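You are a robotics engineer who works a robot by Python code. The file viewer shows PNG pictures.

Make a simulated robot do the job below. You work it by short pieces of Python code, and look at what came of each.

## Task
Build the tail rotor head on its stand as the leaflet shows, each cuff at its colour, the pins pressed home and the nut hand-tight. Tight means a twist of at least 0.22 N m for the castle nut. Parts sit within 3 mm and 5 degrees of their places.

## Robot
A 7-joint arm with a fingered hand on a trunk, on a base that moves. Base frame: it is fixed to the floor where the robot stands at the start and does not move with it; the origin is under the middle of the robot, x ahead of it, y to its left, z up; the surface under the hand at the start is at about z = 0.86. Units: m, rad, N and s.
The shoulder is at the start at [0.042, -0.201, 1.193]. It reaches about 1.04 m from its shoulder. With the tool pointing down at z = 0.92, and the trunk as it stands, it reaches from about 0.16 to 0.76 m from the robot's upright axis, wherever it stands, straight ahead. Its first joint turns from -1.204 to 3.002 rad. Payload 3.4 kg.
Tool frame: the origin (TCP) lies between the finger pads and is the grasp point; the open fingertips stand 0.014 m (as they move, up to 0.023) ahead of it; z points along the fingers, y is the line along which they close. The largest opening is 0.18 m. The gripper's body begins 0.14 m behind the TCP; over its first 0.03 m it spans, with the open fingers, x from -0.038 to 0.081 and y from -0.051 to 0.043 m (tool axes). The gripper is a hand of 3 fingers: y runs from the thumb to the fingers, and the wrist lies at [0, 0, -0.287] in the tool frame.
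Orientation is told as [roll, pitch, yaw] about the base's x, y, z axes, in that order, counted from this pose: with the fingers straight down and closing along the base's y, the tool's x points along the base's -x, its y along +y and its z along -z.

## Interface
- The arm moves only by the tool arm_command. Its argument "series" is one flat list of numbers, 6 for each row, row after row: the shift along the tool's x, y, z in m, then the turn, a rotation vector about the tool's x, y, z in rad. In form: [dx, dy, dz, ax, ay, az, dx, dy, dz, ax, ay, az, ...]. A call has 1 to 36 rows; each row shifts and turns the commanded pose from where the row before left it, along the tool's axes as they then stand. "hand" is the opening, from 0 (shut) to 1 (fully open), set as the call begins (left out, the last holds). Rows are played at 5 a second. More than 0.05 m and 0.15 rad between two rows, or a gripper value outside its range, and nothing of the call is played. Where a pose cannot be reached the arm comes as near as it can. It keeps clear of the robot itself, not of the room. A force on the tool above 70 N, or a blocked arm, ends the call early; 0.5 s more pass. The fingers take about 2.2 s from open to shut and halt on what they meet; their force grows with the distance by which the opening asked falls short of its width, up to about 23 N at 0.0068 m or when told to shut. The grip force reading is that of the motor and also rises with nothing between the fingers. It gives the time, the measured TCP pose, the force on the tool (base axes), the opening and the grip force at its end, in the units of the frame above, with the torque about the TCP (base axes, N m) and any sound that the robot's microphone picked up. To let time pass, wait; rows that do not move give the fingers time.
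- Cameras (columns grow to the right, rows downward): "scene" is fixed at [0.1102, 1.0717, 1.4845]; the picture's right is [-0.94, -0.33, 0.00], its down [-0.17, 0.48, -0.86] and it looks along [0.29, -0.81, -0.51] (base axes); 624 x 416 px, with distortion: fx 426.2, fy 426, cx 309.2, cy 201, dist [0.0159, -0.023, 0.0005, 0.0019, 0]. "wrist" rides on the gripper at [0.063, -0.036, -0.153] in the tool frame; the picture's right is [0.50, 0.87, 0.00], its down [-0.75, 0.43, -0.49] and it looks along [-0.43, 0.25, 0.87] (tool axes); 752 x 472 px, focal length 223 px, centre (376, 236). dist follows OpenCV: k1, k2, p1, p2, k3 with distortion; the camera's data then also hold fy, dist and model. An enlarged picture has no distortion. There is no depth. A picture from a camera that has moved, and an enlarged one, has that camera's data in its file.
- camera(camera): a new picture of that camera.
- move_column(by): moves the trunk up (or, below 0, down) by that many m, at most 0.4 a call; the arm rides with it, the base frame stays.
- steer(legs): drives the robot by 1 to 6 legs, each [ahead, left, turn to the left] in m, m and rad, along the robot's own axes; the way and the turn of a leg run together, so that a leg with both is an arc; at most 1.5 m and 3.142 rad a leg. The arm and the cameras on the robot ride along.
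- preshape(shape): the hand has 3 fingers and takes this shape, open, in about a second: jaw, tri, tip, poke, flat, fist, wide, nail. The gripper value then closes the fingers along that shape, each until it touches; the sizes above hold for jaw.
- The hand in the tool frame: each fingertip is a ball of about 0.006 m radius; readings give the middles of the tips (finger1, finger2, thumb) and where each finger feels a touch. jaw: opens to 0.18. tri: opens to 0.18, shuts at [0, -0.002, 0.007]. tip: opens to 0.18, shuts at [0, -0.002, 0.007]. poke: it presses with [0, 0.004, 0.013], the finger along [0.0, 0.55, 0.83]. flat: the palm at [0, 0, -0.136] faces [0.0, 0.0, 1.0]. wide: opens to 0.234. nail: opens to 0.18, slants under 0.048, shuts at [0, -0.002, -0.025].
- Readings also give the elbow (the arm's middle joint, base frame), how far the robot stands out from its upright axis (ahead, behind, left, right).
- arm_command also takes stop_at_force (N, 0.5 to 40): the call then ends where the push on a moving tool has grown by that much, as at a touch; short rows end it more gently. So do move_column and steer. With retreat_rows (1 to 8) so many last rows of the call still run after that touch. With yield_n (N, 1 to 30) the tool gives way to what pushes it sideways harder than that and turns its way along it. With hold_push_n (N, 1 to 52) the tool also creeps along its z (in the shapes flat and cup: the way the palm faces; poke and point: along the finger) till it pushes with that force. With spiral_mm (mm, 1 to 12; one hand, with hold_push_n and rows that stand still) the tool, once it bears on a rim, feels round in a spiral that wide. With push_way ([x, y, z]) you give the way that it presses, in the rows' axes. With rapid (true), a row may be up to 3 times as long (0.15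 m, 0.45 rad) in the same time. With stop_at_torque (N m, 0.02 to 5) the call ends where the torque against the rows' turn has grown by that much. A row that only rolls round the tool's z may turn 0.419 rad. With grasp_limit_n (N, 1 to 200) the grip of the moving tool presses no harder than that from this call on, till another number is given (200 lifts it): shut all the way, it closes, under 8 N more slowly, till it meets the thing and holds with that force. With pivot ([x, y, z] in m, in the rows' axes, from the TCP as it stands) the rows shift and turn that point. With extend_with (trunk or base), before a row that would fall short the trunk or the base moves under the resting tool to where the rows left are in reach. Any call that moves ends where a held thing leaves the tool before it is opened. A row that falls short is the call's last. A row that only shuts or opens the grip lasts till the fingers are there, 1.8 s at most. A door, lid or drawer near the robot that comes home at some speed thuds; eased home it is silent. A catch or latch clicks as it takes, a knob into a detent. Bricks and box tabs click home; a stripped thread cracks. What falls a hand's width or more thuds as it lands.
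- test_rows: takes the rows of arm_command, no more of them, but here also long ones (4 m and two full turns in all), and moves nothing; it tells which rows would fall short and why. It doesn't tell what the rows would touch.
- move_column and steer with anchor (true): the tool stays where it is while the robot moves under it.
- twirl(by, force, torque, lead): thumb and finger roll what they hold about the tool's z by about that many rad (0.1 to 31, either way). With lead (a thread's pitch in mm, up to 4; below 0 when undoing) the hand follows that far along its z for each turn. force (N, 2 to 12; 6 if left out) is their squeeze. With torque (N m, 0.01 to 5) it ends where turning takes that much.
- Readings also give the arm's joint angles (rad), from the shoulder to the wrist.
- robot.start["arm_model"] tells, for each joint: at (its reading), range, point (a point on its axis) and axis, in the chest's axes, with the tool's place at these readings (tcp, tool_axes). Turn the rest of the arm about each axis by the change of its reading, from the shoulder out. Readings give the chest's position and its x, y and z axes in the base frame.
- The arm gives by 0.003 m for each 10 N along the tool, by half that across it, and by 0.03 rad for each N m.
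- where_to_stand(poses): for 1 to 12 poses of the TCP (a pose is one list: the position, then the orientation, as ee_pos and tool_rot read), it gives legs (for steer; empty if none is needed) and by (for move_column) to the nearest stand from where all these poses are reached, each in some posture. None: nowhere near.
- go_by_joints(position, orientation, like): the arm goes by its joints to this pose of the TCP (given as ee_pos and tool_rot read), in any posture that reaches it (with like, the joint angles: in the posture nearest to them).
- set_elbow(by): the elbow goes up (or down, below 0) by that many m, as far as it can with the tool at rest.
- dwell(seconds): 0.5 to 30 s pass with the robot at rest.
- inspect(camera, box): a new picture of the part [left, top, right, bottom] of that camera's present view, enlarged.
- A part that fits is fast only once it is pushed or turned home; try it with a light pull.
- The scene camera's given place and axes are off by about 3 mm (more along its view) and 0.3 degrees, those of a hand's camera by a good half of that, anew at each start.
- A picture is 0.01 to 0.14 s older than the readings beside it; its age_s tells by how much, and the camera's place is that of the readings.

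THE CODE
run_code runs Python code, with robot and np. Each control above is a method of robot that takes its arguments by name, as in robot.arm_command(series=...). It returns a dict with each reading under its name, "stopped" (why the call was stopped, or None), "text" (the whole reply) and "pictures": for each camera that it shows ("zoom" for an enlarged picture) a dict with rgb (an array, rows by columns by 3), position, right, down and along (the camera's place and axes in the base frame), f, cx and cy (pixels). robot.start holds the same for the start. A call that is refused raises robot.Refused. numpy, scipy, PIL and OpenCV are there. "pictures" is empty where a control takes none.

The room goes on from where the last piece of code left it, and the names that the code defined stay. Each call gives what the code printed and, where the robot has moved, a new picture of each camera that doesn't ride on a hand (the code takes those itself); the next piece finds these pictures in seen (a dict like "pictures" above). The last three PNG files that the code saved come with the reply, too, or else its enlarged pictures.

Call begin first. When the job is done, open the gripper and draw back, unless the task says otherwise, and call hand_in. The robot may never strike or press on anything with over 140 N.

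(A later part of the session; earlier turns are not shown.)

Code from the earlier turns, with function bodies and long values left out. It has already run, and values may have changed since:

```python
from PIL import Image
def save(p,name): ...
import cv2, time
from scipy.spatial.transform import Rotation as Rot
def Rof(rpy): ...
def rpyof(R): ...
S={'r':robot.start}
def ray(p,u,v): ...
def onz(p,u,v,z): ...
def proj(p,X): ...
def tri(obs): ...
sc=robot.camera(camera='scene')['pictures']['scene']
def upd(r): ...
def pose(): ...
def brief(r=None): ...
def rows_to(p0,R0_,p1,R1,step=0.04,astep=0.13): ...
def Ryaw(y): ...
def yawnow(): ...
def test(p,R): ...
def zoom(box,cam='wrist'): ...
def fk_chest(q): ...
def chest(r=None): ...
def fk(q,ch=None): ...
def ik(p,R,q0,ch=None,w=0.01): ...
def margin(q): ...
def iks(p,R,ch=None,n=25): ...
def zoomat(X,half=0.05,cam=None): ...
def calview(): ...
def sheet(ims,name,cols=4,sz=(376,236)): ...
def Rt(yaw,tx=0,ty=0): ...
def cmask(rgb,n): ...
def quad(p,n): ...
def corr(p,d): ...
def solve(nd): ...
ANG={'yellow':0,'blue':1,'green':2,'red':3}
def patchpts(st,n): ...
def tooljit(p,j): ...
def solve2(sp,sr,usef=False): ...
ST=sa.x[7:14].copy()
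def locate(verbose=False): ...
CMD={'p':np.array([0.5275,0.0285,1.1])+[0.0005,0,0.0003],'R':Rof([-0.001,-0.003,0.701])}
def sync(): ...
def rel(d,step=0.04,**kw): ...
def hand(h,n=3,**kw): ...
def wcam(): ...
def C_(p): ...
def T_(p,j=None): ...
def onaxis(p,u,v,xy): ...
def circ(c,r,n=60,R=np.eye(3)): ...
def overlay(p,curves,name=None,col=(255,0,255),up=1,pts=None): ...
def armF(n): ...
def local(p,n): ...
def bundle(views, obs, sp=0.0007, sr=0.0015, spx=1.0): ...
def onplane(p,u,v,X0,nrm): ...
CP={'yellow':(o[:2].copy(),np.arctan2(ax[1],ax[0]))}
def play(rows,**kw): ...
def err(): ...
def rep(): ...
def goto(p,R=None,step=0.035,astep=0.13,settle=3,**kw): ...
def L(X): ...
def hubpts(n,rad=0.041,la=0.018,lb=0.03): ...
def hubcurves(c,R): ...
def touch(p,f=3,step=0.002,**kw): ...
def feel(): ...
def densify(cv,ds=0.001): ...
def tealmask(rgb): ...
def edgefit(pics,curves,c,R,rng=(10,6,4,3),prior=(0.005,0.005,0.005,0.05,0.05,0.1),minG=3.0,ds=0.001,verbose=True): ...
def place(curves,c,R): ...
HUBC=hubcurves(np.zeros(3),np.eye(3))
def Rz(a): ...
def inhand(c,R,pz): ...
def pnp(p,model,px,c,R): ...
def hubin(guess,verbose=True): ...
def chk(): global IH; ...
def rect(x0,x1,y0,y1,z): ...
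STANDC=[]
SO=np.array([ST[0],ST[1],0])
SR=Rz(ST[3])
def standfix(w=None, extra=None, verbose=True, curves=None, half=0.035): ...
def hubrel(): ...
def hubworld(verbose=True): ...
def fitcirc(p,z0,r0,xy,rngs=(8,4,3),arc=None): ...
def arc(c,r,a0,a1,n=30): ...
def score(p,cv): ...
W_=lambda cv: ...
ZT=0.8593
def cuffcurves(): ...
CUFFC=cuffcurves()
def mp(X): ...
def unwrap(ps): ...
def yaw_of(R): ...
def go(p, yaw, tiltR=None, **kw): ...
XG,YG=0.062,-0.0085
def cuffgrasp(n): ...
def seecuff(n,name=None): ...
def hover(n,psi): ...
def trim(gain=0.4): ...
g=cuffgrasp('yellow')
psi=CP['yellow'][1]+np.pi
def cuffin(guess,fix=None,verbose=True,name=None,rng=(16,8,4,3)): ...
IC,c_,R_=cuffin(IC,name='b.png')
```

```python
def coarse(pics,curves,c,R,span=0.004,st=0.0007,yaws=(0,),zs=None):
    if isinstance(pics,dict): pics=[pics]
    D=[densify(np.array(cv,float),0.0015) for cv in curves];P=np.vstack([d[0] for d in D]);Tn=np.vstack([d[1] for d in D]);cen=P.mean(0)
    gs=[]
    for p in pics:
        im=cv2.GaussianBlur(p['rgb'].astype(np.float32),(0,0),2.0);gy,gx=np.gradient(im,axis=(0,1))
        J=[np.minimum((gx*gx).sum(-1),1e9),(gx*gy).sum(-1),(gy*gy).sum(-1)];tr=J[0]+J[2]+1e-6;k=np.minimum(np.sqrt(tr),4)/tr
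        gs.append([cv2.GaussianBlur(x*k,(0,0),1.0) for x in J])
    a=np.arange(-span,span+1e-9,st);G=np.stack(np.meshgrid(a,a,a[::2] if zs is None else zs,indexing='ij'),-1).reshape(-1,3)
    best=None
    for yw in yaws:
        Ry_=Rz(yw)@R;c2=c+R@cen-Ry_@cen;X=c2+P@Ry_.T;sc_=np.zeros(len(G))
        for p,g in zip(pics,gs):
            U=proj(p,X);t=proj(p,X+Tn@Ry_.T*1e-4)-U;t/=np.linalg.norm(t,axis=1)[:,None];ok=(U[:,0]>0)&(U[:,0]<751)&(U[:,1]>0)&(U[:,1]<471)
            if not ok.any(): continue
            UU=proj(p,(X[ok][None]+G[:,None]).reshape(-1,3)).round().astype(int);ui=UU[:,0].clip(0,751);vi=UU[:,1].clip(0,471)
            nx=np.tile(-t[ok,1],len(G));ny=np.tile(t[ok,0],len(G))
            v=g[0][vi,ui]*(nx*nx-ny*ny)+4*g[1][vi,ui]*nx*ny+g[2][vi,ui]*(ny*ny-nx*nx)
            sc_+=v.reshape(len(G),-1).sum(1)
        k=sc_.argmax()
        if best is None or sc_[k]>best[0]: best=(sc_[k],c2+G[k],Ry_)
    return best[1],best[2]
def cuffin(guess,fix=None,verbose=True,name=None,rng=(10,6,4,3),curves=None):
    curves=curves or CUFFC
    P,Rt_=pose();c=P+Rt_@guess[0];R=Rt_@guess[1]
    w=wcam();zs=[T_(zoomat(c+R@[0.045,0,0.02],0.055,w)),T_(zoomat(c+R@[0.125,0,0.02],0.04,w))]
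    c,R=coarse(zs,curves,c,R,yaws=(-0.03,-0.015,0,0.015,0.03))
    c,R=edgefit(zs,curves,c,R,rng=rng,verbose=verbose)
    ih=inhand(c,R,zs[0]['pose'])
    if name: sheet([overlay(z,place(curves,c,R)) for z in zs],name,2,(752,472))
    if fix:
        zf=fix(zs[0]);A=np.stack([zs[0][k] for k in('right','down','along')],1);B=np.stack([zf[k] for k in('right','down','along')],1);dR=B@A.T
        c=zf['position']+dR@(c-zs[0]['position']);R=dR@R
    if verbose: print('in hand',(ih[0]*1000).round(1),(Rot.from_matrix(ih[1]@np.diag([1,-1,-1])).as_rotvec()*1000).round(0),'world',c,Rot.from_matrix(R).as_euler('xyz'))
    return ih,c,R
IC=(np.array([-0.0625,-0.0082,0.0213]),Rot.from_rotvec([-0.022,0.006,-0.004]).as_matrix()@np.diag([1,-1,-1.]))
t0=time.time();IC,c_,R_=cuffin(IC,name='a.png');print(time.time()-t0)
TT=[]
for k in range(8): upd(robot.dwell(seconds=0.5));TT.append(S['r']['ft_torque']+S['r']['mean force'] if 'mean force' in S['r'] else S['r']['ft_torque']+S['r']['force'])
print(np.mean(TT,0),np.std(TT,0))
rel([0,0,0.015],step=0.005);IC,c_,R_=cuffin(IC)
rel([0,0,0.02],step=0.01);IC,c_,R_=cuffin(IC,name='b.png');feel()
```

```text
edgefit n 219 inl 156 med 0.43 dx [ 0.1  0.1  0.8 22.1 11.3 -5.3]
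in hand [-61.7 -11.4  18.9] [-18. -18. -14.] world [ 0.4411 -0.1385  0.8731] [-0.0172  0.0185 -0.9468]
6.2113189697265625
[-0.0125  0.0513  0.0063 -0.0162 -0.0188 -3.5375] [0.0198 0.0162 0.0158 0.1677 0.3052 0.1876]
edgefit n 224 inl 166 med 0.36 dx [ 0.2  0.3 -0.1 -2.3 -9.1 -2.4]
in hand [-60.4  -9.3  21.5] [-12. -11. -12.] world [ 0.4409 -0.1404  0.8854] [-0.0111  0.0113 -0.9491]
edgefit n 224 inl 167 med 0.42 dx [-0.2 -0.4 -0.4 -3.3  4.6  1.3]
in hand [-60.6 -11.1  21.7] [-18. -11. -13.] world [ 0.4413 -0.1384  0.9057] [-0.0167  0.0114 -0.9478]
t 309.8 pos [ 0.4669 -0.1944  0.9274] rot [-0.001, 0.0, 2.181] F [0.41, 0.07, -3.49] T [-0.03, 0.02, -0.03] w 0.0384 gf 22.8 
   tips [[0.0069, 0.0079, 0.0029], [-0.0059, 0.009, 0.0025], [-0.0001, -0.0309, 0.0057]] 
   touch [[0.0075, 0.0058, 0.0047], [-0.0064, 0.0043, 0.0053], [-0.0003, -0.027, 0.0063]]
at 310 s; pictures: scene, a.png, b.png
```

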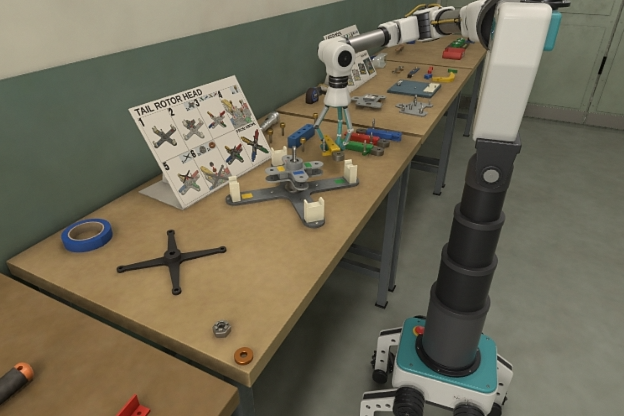

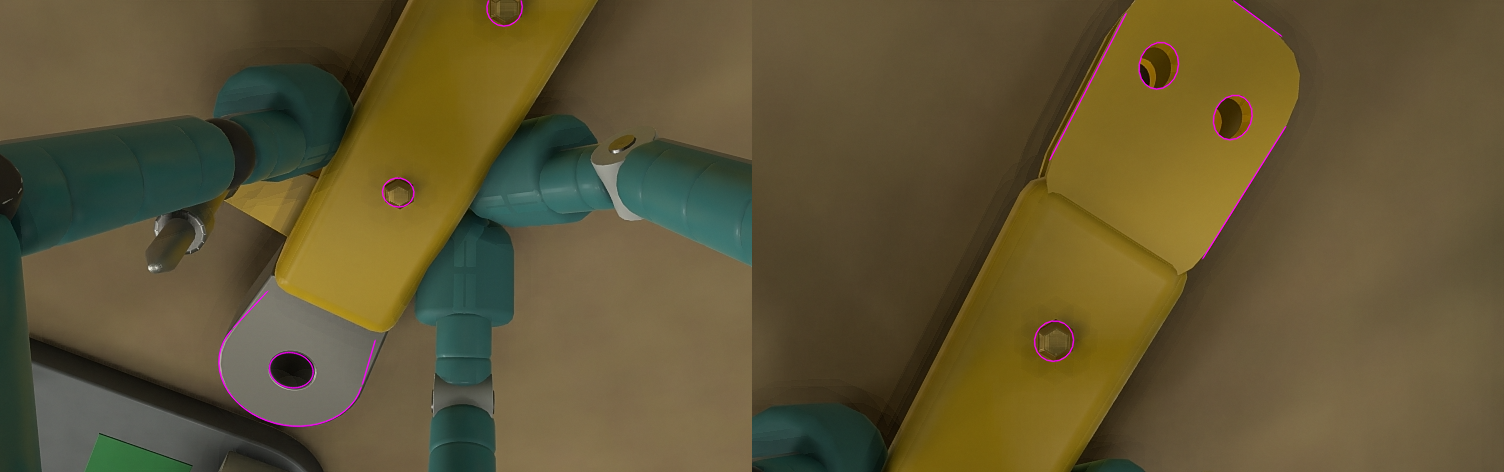

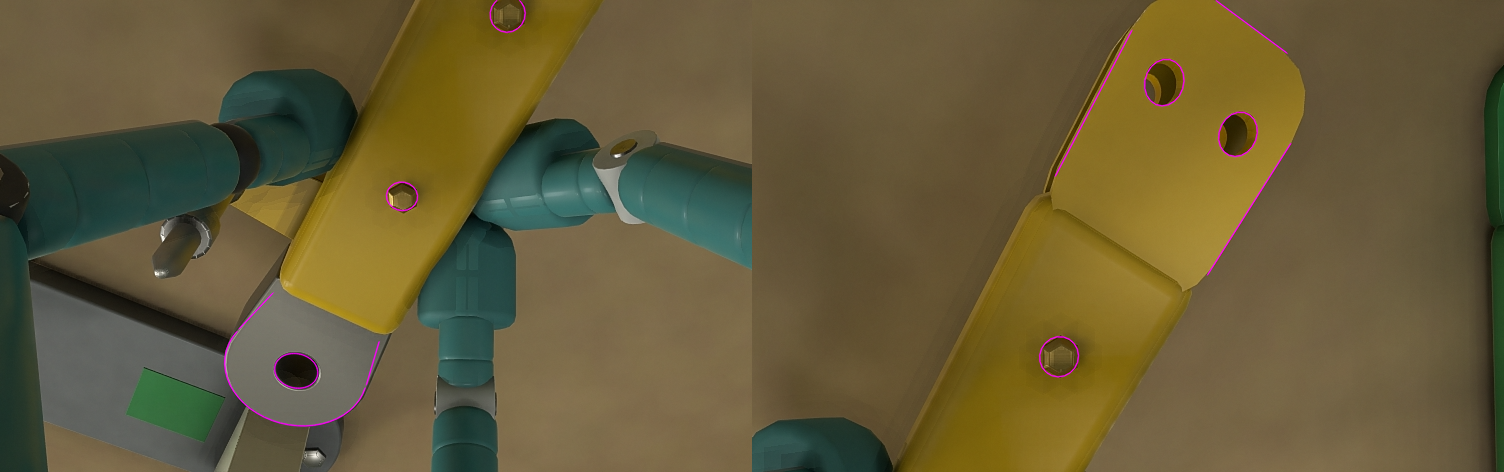

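```python
HUBW=(np.array([ST[0]-0.0001,ST[1]-0.0003,0.9415]),SR.copy())
REFC=STANDC+[x+SR.T@(HUBW[0]-SO) for x in HUBC]
def Ryy(a): return Rot.from_euler('y',a).as_matrix()
def cufftarget(n,delta,theta,dz=0.0,lat=0.0):
    o_,Rm=armF(n);R=Rm@Ryy(-theta)
    L=max(0.0,0.0385-delta)
    piv=np.array([-0.0185+L/2,0,0.0095])
    X=o_+Rm@[0.0681+delta+piv[0],lat,0.9257+dz]
    return X-R@piv,R
def toolfor(c,R,ih):
    Rt_=R@ih[1].T;return c-Rt_@ih[0],Rt_
IC=(np.array([-0.061,-0.0103,0.0208]),Rot.from_rotvec([-0.008,-0.011,-0.012]).as_matrix()@np.diag([1,-1,-1.]))
Pt,Rt_=toolfor(*cufftarget('yellow',0.048,0.075),IC);print(Pt,rpyof(Rt_))
goto([CMD['p'][0],CMD['p'][1],1.045],step=0.012)
print(test([Pt[0],Pt[1],1.045],3.8));
go([Pt[0],Pt[1],1.045],3.8,step=0.012,astep=0.06);rep();trim()
goto([Pt[0],Pt[1],Pt[2]+0.03],Rt_,step=0.008);trim();feel()
ih,c_,R_=cuffin(IC,name='b.png');save(wcam(),'a.png')
```

```text
[0.6733 0.1271 0.9435] [-0.009   0.0859 -2.4953]
every row is in reach
fingertips at the last pose, as now bent (base frame): [[0.684, 0.124, 1.042], [0.674, 0.116, 1.042], [0.655, 0.15, 1.039]]
320.6 [-2.   1.4 -0.1  2.2  0.4  2.2] [0.0168, 0.0569, 1.3419] [0.0093, -0.0017, 1.0] [0.0117, 0.0588, 0.002] [1.534, 0.038, -1.485, 0.742, -1.663, 1.593, -1.529]
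t 323.6 pos [0.6731 0.1275 0.9738] rot [-0.008, 0.084, -2.494] F [-0.13, -0.1, -3.52] T [-0.03, 0.01, -0.02] w 0.0383 gf 22.9 
   tips [[0.0069, 0.0079, 0.0029], [-0.0059, 0.009, 0.0025], [-0.0001, -0.0309, 0.0057]] 
   touch [[0.007, 0.005, 0.005], [-0.0068, 0.0045, 0.005], [-0.0004, -0.0273, 0.0067]] 
edgefit n 224 inl 153 med 0.47 dx [ -0.1   0.    0.9 -29.5   5.1  -8.5]
in hand [-61.3 -11.8  19.7] [-29. -33.  -5.] world [0.6184 0.1012 0.9491] [-0.0212 -0.051   0.6525]
at 324 s; pictures: scene, b.png, a.png
```

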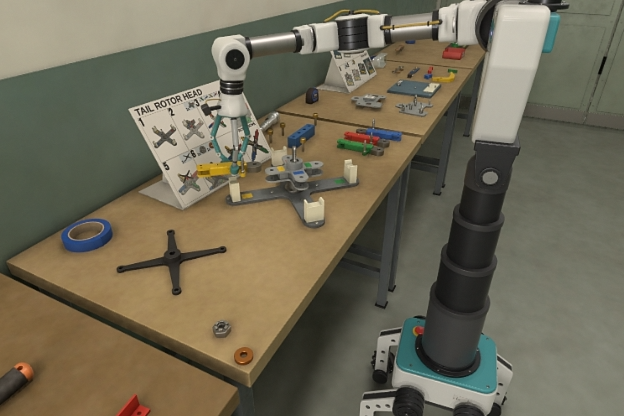

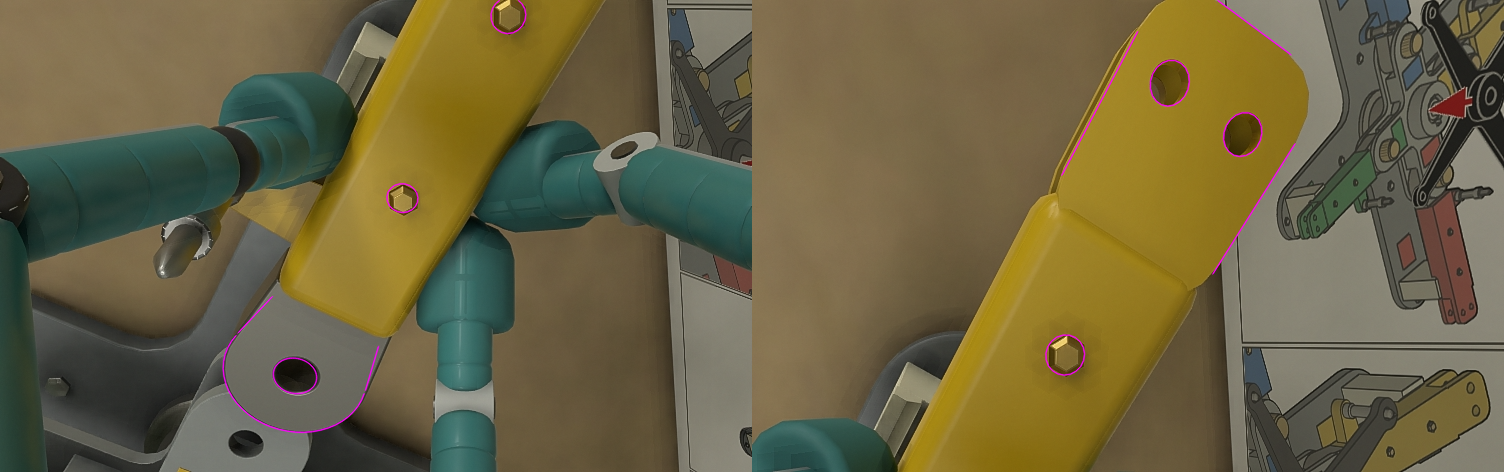

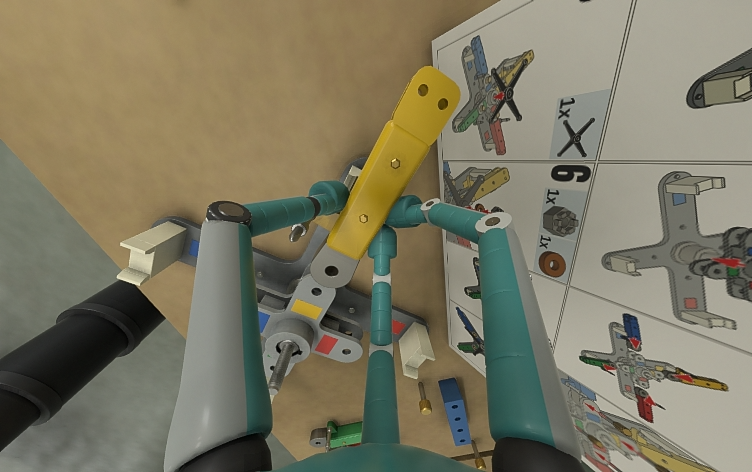

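```python
def mkfix(c,R,c0,R0_):
    dR=R0_@R.T;dt=c0-dR@c
    def fix(p):
        q=dict(p);q['position']=dR@p['position']+dt
        for k in('right','down','along'): q[k]=dR@p[k]
        q.pop('g',None)
        return q
    return fix
def szoom(X,hw=52):
    u=proj(sc,X)[0];hh=hw*416/624;u0=np.clip(u[0],hw,624-hw);v0=np.clip(u[1],hh,416-hh)
    return zoom([u0-hw,v0-hh,u0+hw,v0+hh],'scene')
sp=[szoom(SO+SR@np.array(x)) for x in ([0.1,0,0.91],[0,0.13,0.9],[-0.12,0,0.9],[0,-0.1,0.92])]
print({k:v for k,v in sp[0].items() if k not in('rgb','pose')},sp[0]['rgb'].shape)
cc=np.array([0,0,0.9]);cv=[x-cc for x in REFC]
import inspect as _i
def coarse(pics,curves,c,R,span=0.004,st=0.0007,yaws=(0,),zs=None):
    if isinstance(pics,dict): pics=[pics]
    D=[densify(np.array(cv,float),0.002) for cv in curves];P=np.vstack([d[0] for d in D]);Tn=np.vstack([d[1] for d in D]);cen=P.mean(0)
    if len(P)>250: k=np.linspace(0,len(P)-1,250).astype(int);P=P[k];Tn=Tn[k]
    gs=[]
    for p in pics:
        im=cv2.GaussianBlur(p['rgb'].astype(np.float32),(0,0),2.0);gy,gx=np.gradient(im,axis=(0,1))
        J=[(gx*gx).sum(-1),(gx*gy).sum(-1),(gy*gy).sum(-1)];tr=J[0]+J[2]+1e-6;k=np.minimum(np.sqrt(tr),4)/tr
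        gs.append([cv2.GaussianBlur(x*k,(0,0),1.0) for x in (J[0]-J[2],4*J[1])])
    a=np.arange(-span,span+1e-9,st);G=np.stack(np.meshgrid(a,a,a[::2] if zs is None else zs,indexing='ij'),-1).reshape(-1,3)
    best=None
    for yw in yaws:
        Ry_=Rz(yw)@R;c2=c+R@cen-Ry_@cen;X=c2+P@Ry_.T;sc_=np.zeros(len(G))
        for p,g in zip(pics,gs):
            Hh,W=g[0].shape
            U=proj(p,X);t=proj(p,X+Tn@Ry_.T*1e-4)-U;t/=np.linalg.norm(t,axis=1)[:,None];ok=(U[:,0]>0)&(U[:,0]<W-1)&(U[:,1]>0)&(U[:,1]<Hh-1)
            if not ok.any(): continue
            Jm=np.stack([(proj(p,X[ok]+e*1e-3)-U[ok])*1e3 for e in np.eye(3)],0)
            UU=(U[ok][None]+np.einsum('gk,knd->gnd',G,Jm)+0.5).astype(int);ui=UU[...,0].clip(0,W-1);vi=UU[...,1].clip(0,Hh-1)
            nx=-t[ok,1];ny=t[ok,0]
            sc_+=g[0][vi,ui]@(nx*nx-ny*ny)+g[1][vi,ui]@(nx*ny)
        k=sc_.argmax()
        if best is None or sc_[k]>best[0]: best=(sc_[k],c2+G[k],Ry_)
    return best[1],best[2]
c,R=coarse(sp,cv,SO+cc,SR,span=0.014,st=0.001,zs=[0]);print(c-SO-cc)
c,R=edgefit(sp,cv,c,R,rng=(6,4,3,2),prior=(0.01,0.01,0.01,0.01,0.01,0.01))
SFIX=mkfix(c,R,SO+cc,SR)
sheet([overlay(SFIX(p),place(REFC,SO,SR)+place(CUFFC,c_,R_)) for p in sp],'a.png',2,(780,520))
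```

```text
{'position': array([0.1102, 1.0717, 1.4845]), 'right': array([-0.9425, -0.3342,  0.    ]), 'down': array([-0.1696,  0.4782, -0.8617]), 'along': array([ 0.2879, -0.8122, -0.5074]), 'f': 2555.2, 'cx': 601.2, 'cy': 329.9, 'age_s': 0.114} (414, 624, 3)
[-0.003  0.003  0.   ]
edgefit n 2997 inl 2709 med 0.28 dx [ 1.5 -2.5 -1.4 -0.5 -1.8  2. ]
at 324 s; pictures: a.png
```

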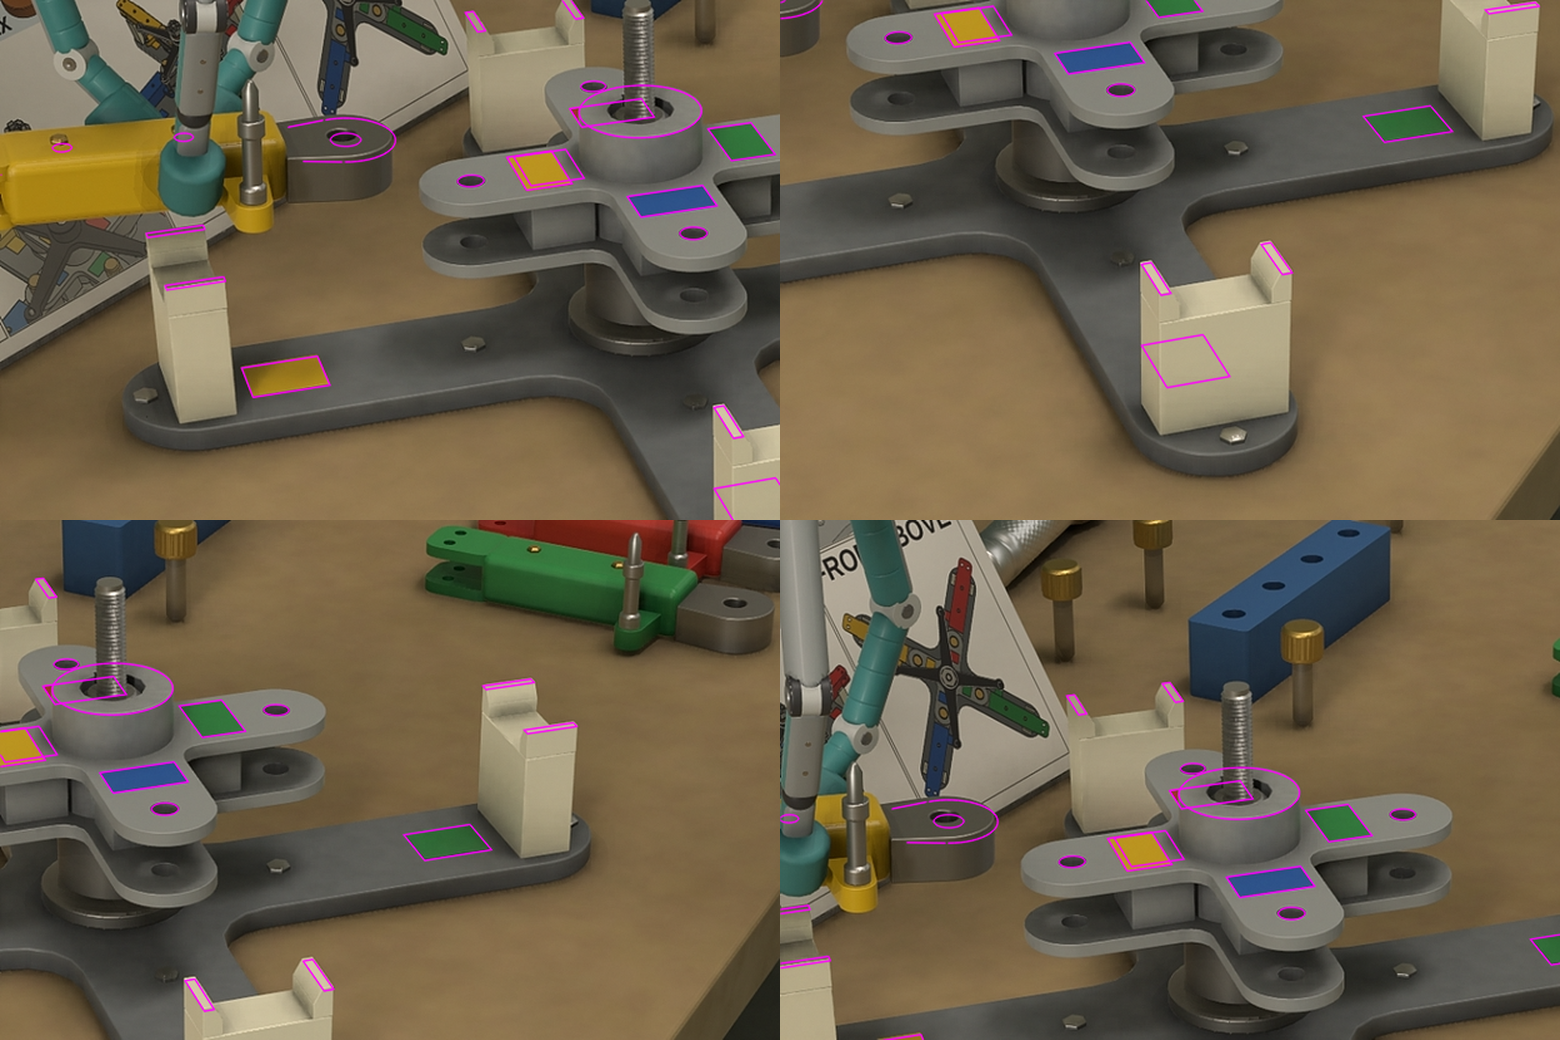

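```python
def reffix(w=None,verbose=False,curves=None):
    w=w or wcam();pics=[]
    for X,half in [(armF(n)[0]+armF(n)[1]@[0.16,0,0.89],0.035) for n in ANG]+[(HUBW[0],0.07)]:
        u=proj(w,X)[0]
        if 20<u[0]<730 and 10<u[1]<450 and np.dot(X-w['position'],w['along'])>0.05: pics.append(T_(zoomat(X,half,w)))
    cc=np.array([0,0,0.92]);cv=[x-cc for x in (curves or REFC)]
    c,R=coarse(pics,cv,SO+cc,SR,span=0.0028)
    c,R=edgefit(pics,cv,c,R,rng=(7,5,4,3),prior=(0.002,0.002,0.002,0.003,0.003,0.003),verbose=verbose)
    if verbose: print('ref shift',((c-SO-cc)*1000).round(1),(Rot.from_matrix(R@SR.T).as_rotvec()*1000).round(1))
    fix=mkfix(c,R,SO+cc,SR);return fix,[fix(p) for p in pics]
def cuffworld(n,c=None,R=None,name='a.png',scene=True,curves=None,verbose=False):
    curves=curves or CUFFC
    if c is None:
        c=CMD['p']+CMD['R']@IC[0];R=CMD['R']@IC[1]
    w=wcam();fix,pics=reffix(w,verbose)
    zs=[fix(T_(zoomat(c+R@[0.03,0,0.02],0.055,w))),fix(T_(zoomat(c+R@[0.125,0,0.02],0.04,w)))]
    c,R=coarse(zs,curves,c,R,span=0.0035,yaws=(-0.02,0,0.02))
    c,R=edgefit(zs,curves,c,R,rng=(10,6,4,3),prior=(0.005,0.005,0.005,0.02,0.02,0.05),verbose=verbose)
    ss=[SFIX(szoom(c+R@[0.06,0,0.01]))]
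    if scene: c,R=edgefit(zs+ss*3,curves,c,R,rng=(5,4,3,2),prior=(0.005,0.005,0.005,0.02,0.02,0.05),verbose=verbose)
    o_,Rm=armF(n);cl=Rm.T@(c-o_);Rl=Rm.T@R;rv=Rot.from_matrix(Rl).as_rotvec()
    tip=cl+Rl@[-0.0185,0,0.0095];cr=cl+Rl@[0.179-cl[0],0,0.001]
    print(n,'delta %.1f lat %.1f | tip mid z %+.1f | at cradle lat %.1f above floor %.1f | roll %.0f tilt %.0f yaw %.0f'%((cl[0]-0.0681)*1e3,cl[1]*1e3,(tip[2]-0.9257)*1e3,cr[1]*1e3,(cr[2]-0.9148)*1e3,rv[0]*1e3,-rv[1]*1e3,rv[2]*1e3))
    if name:
        cvs=place(curves,c,R)+place(HUBC,*HUBW)
        sheet([overlay(z,cvs) for z in zs]+[overlay(ss[0],cvs),ss[0]['rgb']],name,2,(752,480))
    return c,R
goto(Pt+[0,0,0.008],Rt_,step=0.005);feel()
c_,R_=cuffworld('yellow',scene=False,name=None,verbose=True)
c_,R_=cuffworld('yellow',verbose=True)
```

```text
t 325.8 pos [0.6728 0.1273 0.952 ] rot [-0.008, 0.084, -2.494] F [0.41, 0.04, -3.68] T [-0.08, -0.02, 0.0] w 0.0383 gf 23.2 
   tips [[0.0069, 0.0079, 0.0029], [-0.0059, 0.009, 0.0025], [-0.0001, -0.0309, 0.0057]] 
   touch [[0.0068, 0.0043, 0.0048], [-0.0065, 0.0054, 0.0049], [-0.0002, -0.0264, 0.0063]] 
edgefit n 926 inl 601 med 0.6 dx [-0.8 -0.6 -0.8 -3.3  3.2  2.1]
ref shift [-0.8  0.1  0.6] [-3.3  3.2  2.1]
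edgefit n 205 inl 126 med 0.46 dx [ -0.1  -0.2   0.6 -13.3   2.   -0.7]
yellow delta 48.9 lat 0.5 | tip mid z +9.4 | at cradle lat 0.5 above floor 17.1 | roll -9 tilt 65 yaw -0
edgefit n 932 inl 606 med 0.64 dx [-0.8 -0.6 -0.9 -2.4  2.   1.7]
ref shift [-0.8  0.1  0.5] [-2.4  2.   1.7]
edgefit n 199 inl 144 med 0.57 dx [ -0.1  -0.2   0.4 -26.7  -2.2  -3.4]
edgefit n 802 inl 721 med 0.28 dx [0.3 0.1 0.6 8.  8.6 3.7]
yellow delta 49.2 lat 0.3 | tip mid z +10.0 | at cradle lat 0.4 above floor 17.1 | roll -11 tilt 59 yaw 1
at 326 s; pictures: scene, a.png
```

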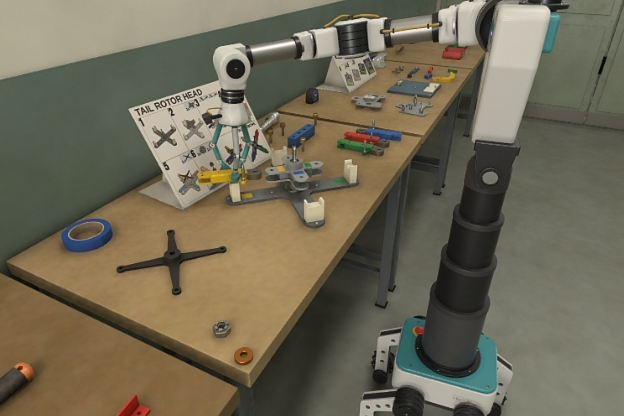

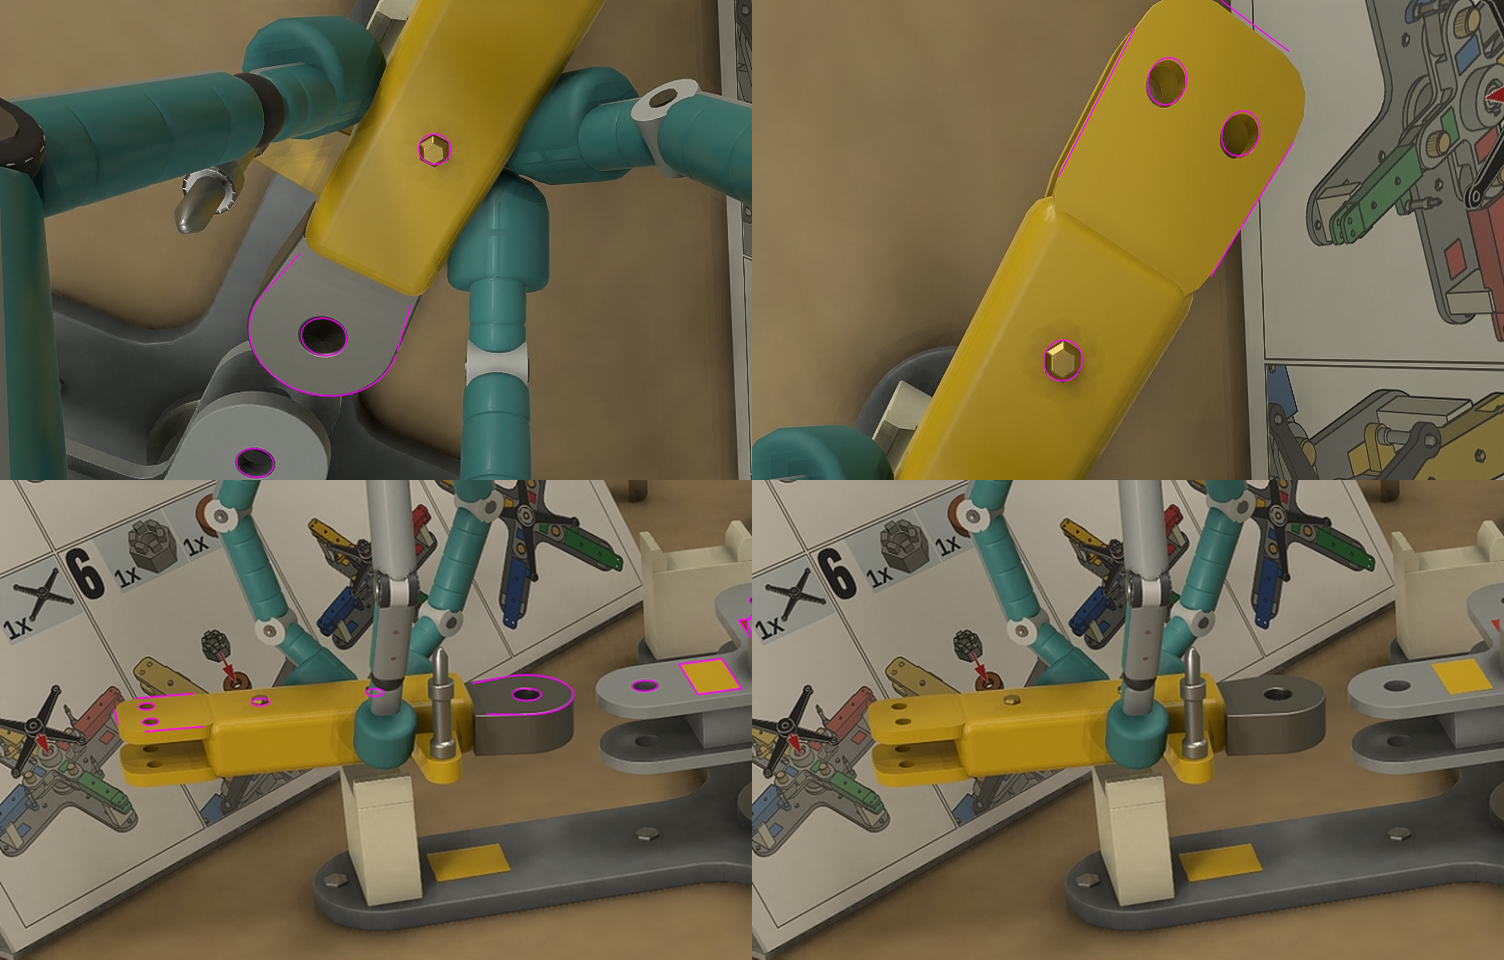

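```python
def setIC(c,R):
    global IC
    IC=inhand(c,R,(CMD['p'],CMD['R']))
def move_to(P,R,f=2.5,step=0.002,astep=0.02,settle=2):
    p0,R0_=CMD['p'].copy(),CMD['R'].copy();P=np.array(P,float)
    r=play(rows_to(p0,R0_,P,R,step,astep),stop_at_force=f)
    if r['stopped']:
        Ln=np.linalg.norm(P-p0);fr=np.clip(np.dot(pose()[0]-p0,P-p0)/max(Ln**2,1e-12),0,1)
        CMD['p']=p0+fr*(P-p0);CMD['R']=R0_@Rot.from_rotvec(fr*Rot.from_matrix(R0_.T@R).as_rotvec()).as_matrix()
    st=r['stopped']
    if settle: play([[0]*6]*settle)
    r=S['r'];print('  F',r.get('mean force',r['force']),'T',r['ft_torque'],'w',r['grip_width'],'STOP' if st else '')
    return st
def cuffmove(n,delta,theta,dz=0,lat=0,**kw): return move_to(*toolfor(*cufftarget(n,delta,theta,dz,lat),IC),**kw)
setIC(c_,R_)
cuffmove('yellow',0.0415,0.085,0.007)
cuffmove('yellow',0.0415,0.085,0.0)
c_,R_=cuffworld('yellow');feel()
```

```text
F [0.04, -0.05, -3.48] T [-0.02, -0.02, -0.02] w 0.0383 
  F [0.14, -0.12, -3.39] T [-0.04, -0.02, -0.01] w 0.0383 
yellow delta 42.0 lat -0.5 | tip mid z +0.4 | at cradle lat -0.8 above floor 10.1 | roll 0 tilt 83 yaw -5
t 329.4 pos [0.6674 0.1223 0.9438] rot [-0.019, 0.11, -2.496] F [0.14, -0.12, -3.39] T [-0.04, -0.02, -0.01] w 0.0383 gf 23.1 
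   tips [[0.0069, 0.0079, 0.0029], [-0.0059, 0.009, 0.0025], [-0.0001, -0.0309, 0.0057]] 
   touch [[0.007, 0.0051, 0.0051], [-0.0069, 0.005, 0.0045], [0.0005, -0.027, 0.0066]]
at 329 s; pictures: scene, a.png
```

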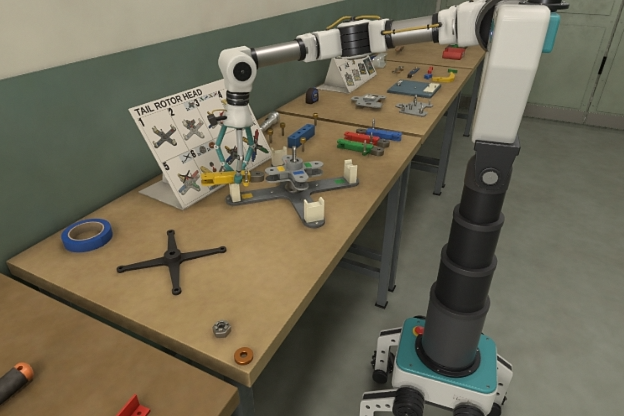

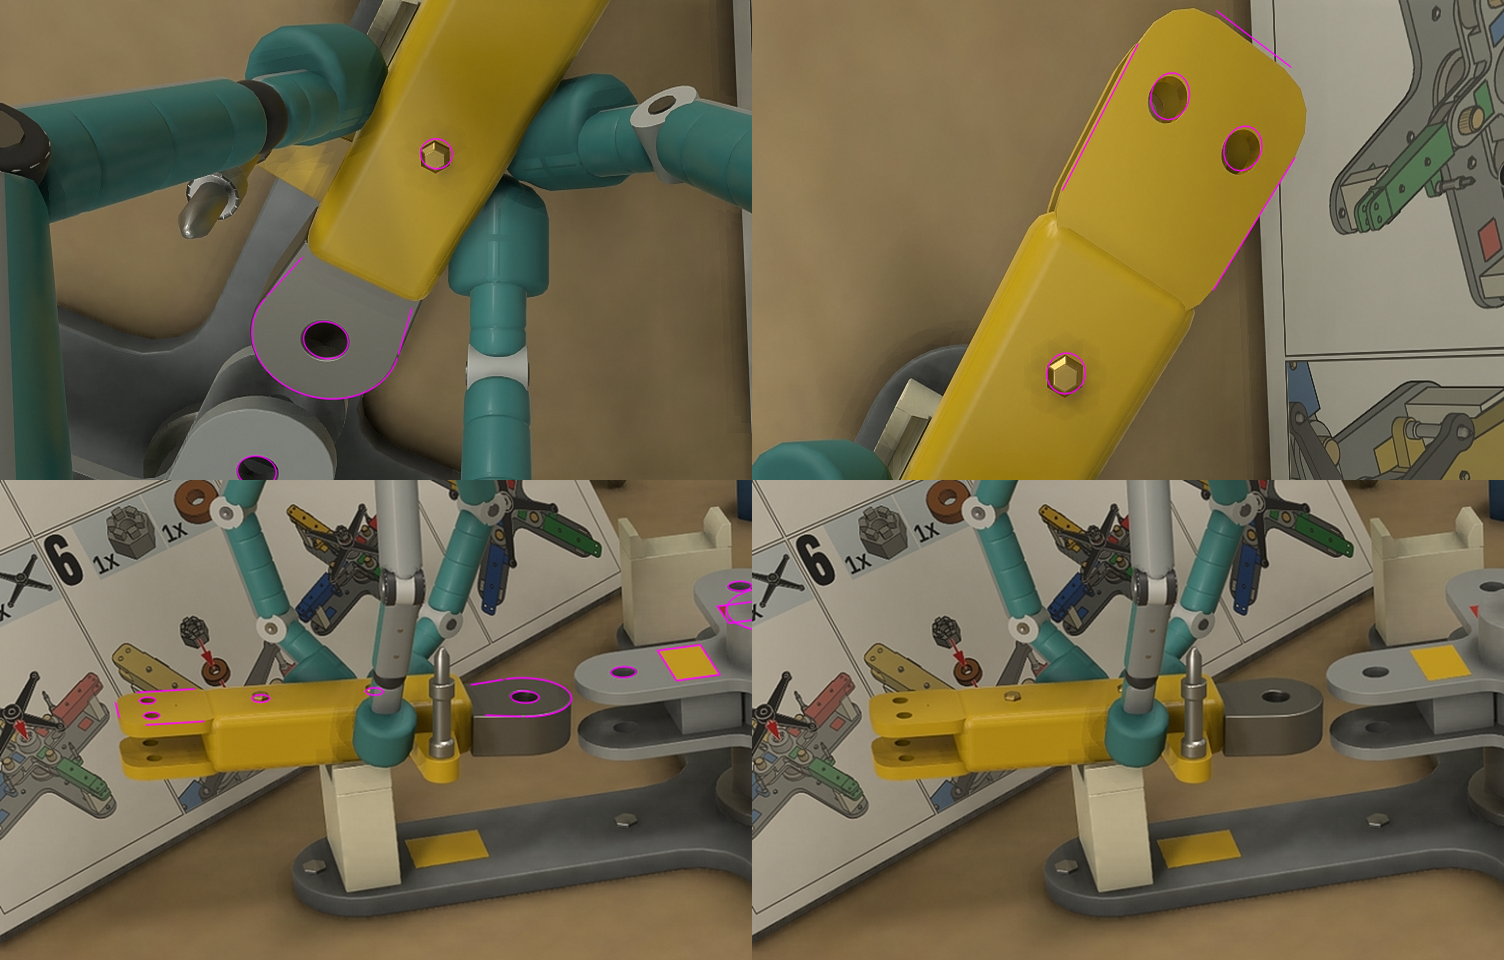

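```python
setIC(c_,R_)
st=cuffmove('yellow',0.028,0.078,step=0.0015)
if not st: st=cuffmove('yellow',0.019,0.05,step=0.0015)
c_,R_=cuffworld('yellow');feel()
```

```text
F [0.93, -0.64, -3.17] T [-0.03, -0.02, -0.04] w 0.0382 
  F [0.92, -0.54, -2.91] T [-0.08, 0.0, -0.03] w 0.0382 
yellow delta 18.8 lat 0.3 | tip mid z -0.5 | at cradle lat -0.4 above floor 7.6 | roll 5 tilt 52 yaw -7
t 334.3 pos [0.6494 0.1097 0.9401] rot [-0.014, 0.084, -2.492] F [0.92, -0.54, -2.91] T [-0.08, 0.0, -0.03] w 0.0382 gf 22.9 
   tips [[0.0066, 0.009, 0.0034], [-0.007, 0.0098, 0.0045], [-0.0001, -0.0309, 0.0057]] 
   touch [[0.008, 0.0052, 0.0052], [-0.0065, 0.0046, 0.0058], [-0.0002, -0.0261, 0.0056]]
at 334 s; pictures: scene, a.png
```

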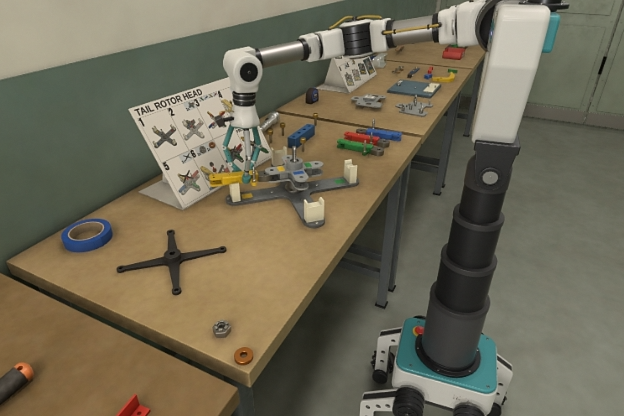

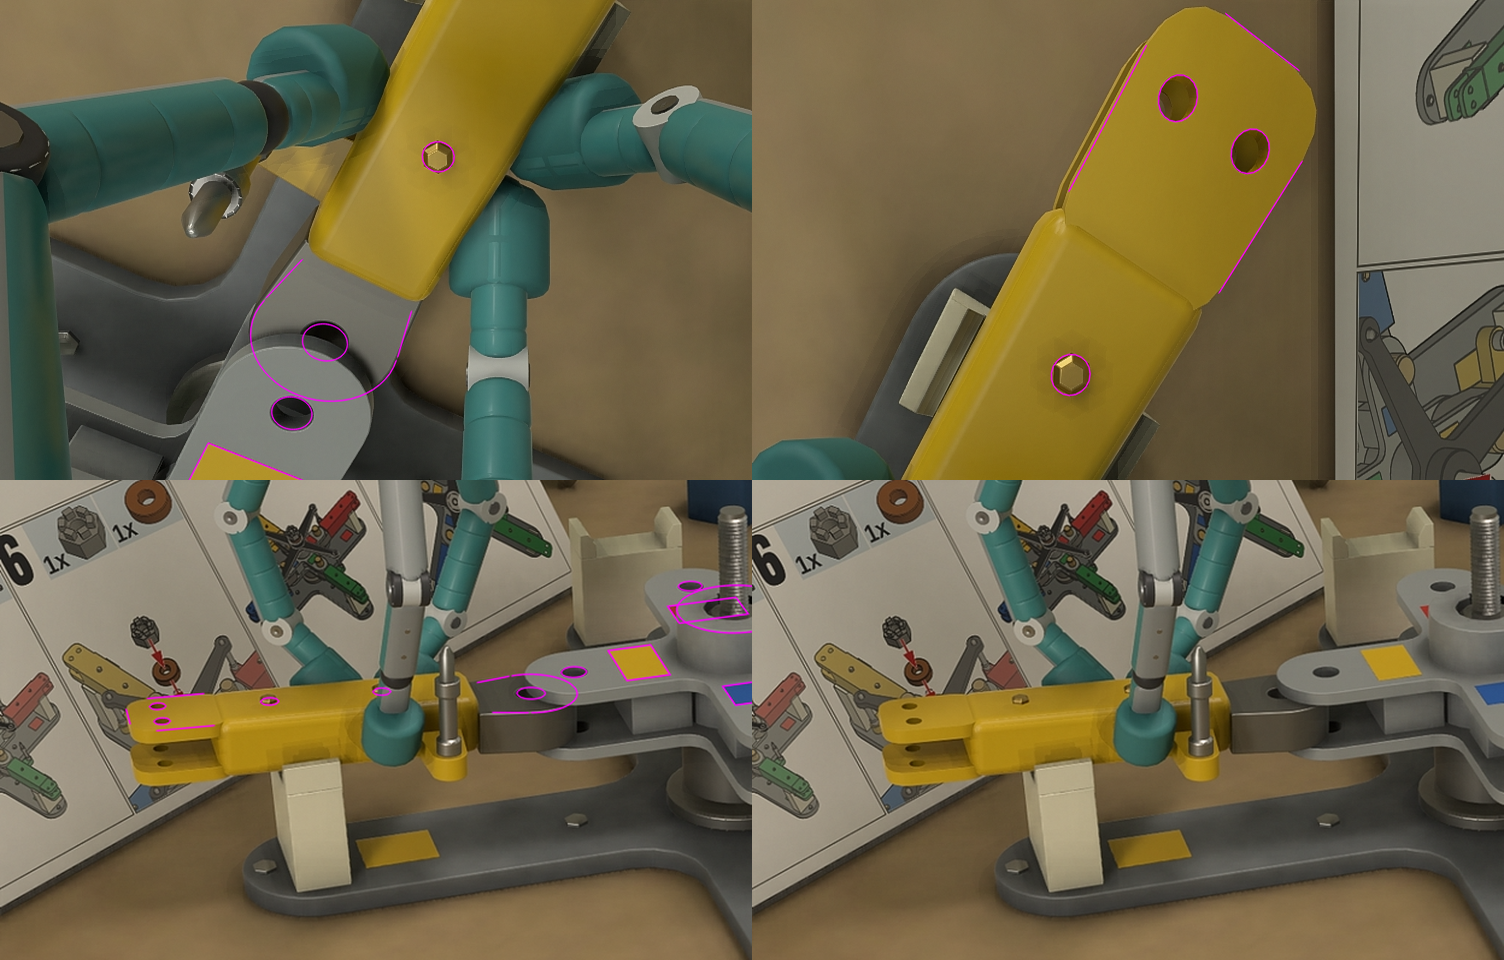

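```python
CUFFC2=[cv for i,cv in enumerate(CUFFC) if i not in(0,1,7,8)]+[np.array([[0.012,0.01625,0.018],[0.019,0.0146,0.018]]),np.array([[0.012,-0.01625,0.018],[0.019,-0.0146,0.018]])]
setIC(c_,R_)
st=cuffmove('yellow',0.010,0.035,step=0.0015)
if not st: st=cuffmove('yellow',0.002,0.015,step=0.0015)
c_,R_=cuffworld('yellow',curves=CUFFC2);feel()
```

```text
F [0.68, -0.7, -4.19] T [-0.09, -0.03, -0.03] w 0.038 
  F [1.02, -0.83, -2.57] T [-0.04, -0.02, -0.1] w 0.038 
yellow delta 2.1 lat 0.4 | tip mid z -0.4 | at cradle lat -0.4 above floor 3.0 | roll 5 tilt 7 yaw -7
t 338.6 pos [0.6375 0.1001 0.9372] rot [-0.016, 0.042, -2.483] F [1.02, -0.83, -2.57] T [-0.04, -0.02, -0.1] w 0.038 gf 22.7 
   tips [[0.0077, 0.0092, 0.0041], [-0.007, 0.0098, 0.0045], [-0.0001, -0.0309, 0.0057]] 
   touch [[0.0076, 0.0049, 0.006], [-0.0074, 0.0046, 0.0067], [0.0006, -0.0274, 0.0055]]
at 339 s; pictures: scene, a.png
```

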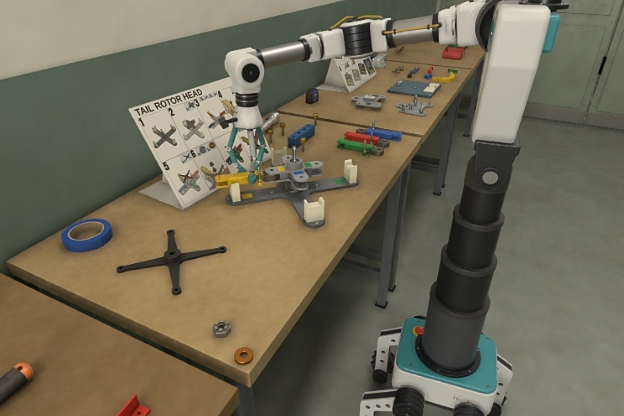

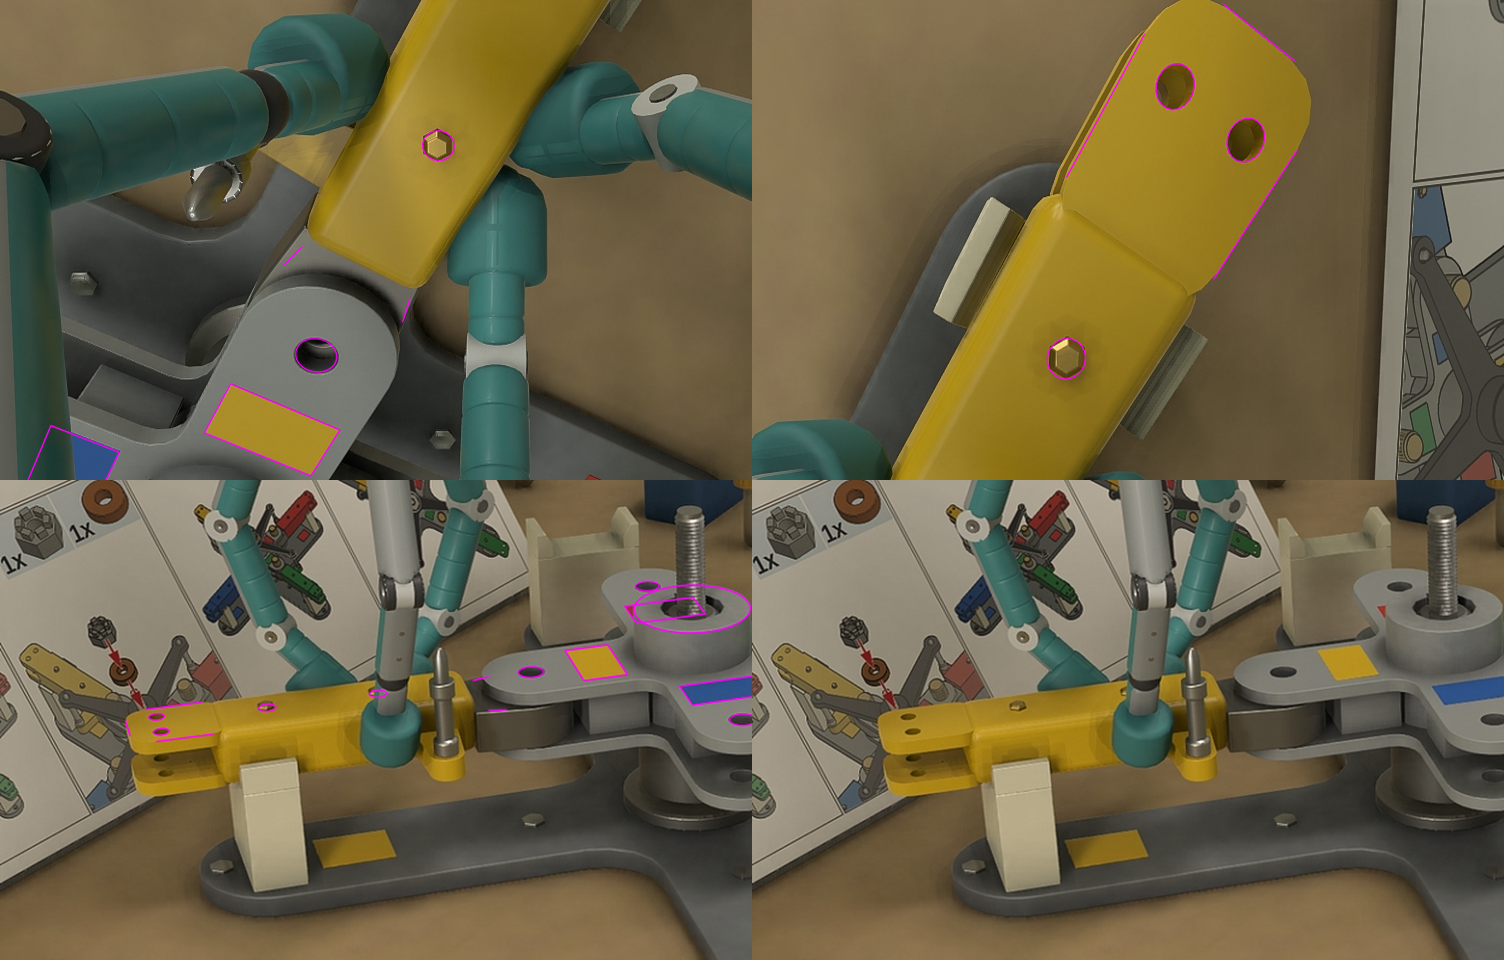

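```python
o_,Rm=armF('yellow')
move_to(CMD['p']+Rm@[-0.0022,-0.0004,-0.001],CMD['R'],step=0.001)
move_to(CMD['p']+[0,0,-0.001],CMD['R'],step=0.001);feel()
c_,R_=cuffworld('yellow',c_+Rm@[-0.002,0,-0.0015],R_,curves=CUFFC2,name=None)
hand(0.28,8);feel()
touch(CMD['p']+[0,0,0.03],3,step=0.003);feel()
rel([0,0,0.04],step=0.02)
def holeview(n,psi,z=1.01,name=None):
    X=HUBW[0]+SR@(Rz(ANG[n]*np.pi/2)@[0.0681,0,0])
    P=X-Ryaw(psi)@np.array([0.063,-0.036,0]);P[2]=z
    go(P,psi);w=wcam();fix,pics=reffix(w);zz=fix(T_(zoomat(X,0.01,w)))
    im=overlay(zz,[circ(X,0.005),circ(X-[0,0,0.0316],0.005)],up=3);u=proj(zz,X)[0]*3
    im2=cv2.resize(zz['rgb'],None,fx=3,fy=3,interpolation=cv2.INTER_CUBIC);im2=(255*(im2/255.)**0.55).astype(np.uint8)
    s=np.s_[max(0,int(u[1])-230):int(u[1])+230,max(0,int(u[0])-230):int(u[0])+230]
    print('cam off',(zz['position']-X).round(4))
    out=np.hstack([im[s],im2[s]])
    if name: Image.fromarray(out).save(name)
    return out
go(np.r_[CMD['p'][:2],1.04],3.8,hand=0.6)
holeview('yellow',3.8,1.04,'b.png')
c_,R_=cuffworld('yellow',*cufftarget('yellow',0,0,-0.001),curves=CUFFC2)
```

```text
F [1.39, -0.33, -2.66] T [-0.08, -0.05, -0.03] w 0.0382 
  F [0.34, 0.08, -0.36] T [-0.04, -0.04, -0.05] w 0.0382 
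t 341.0 pos [0.6349 0.098  0.9369] rot [-0.017, 0.046, -2.48] F [0.34, 0.08, -0.36] T [-0.04, -0.04, -0.05] w 0.0382 gf 23.1 
   tips [[0.0077, 0.0092, 0.0041], [-0.007, 0.0098, 0.0045], [-0.0001, -0.0309, 0.0057]] 
   touch [[0.0074, 0.0048, 0.0059], [-0.0072, 0.0054, 0.0059], [-0.0009, -0.0272, 0.006]] 
yellow delta 1.2 lat 1.3 | tip mid z -6.0 | at cradle lat 0.6 above floor 3.8 | roll 12 tilt 58 yaw -6
t 343.6 pos [0.6349 0.0994 0.9357] rot [-0.011, 0.042, -2.481] F [-0.04, 0.28, 0.18] T [-0.03, 0.02, -0.01] w 0.0496 gf 0.0 
   tips [[0.0263, 0.0147, 0.0071], [-0.0269, 0.0155, 0.007], [0.0, -0.0322, 0.0085]] 
   touch [None, None, [0.0004, -0.0265, 0.0078]] 
t 346.1 pos [0.6341 0.0985 0.9666] rot [-0.009, 0.042, -2.481] F [0.1, 0.0, -0.2] T [-0.04, 0.02, 0.01] w 0.0502 gf 0.0 
   tips [[0.0263, 0.0147, 0.0071], [-0.0269, 0.0155, 0.007], [0.0002, -0.0324, 0.0067]] 
   touch None 
cam off [-0.0014  0.0019  0.2514]
yellow delta 2.4 lat -1.1 | tip mid z -7.3 | at cradle lat 2.2 above floor -9.2 | roll 54 tilt -34 yaw 30
at 351 s; pictures: scene, b.png, a.png
```

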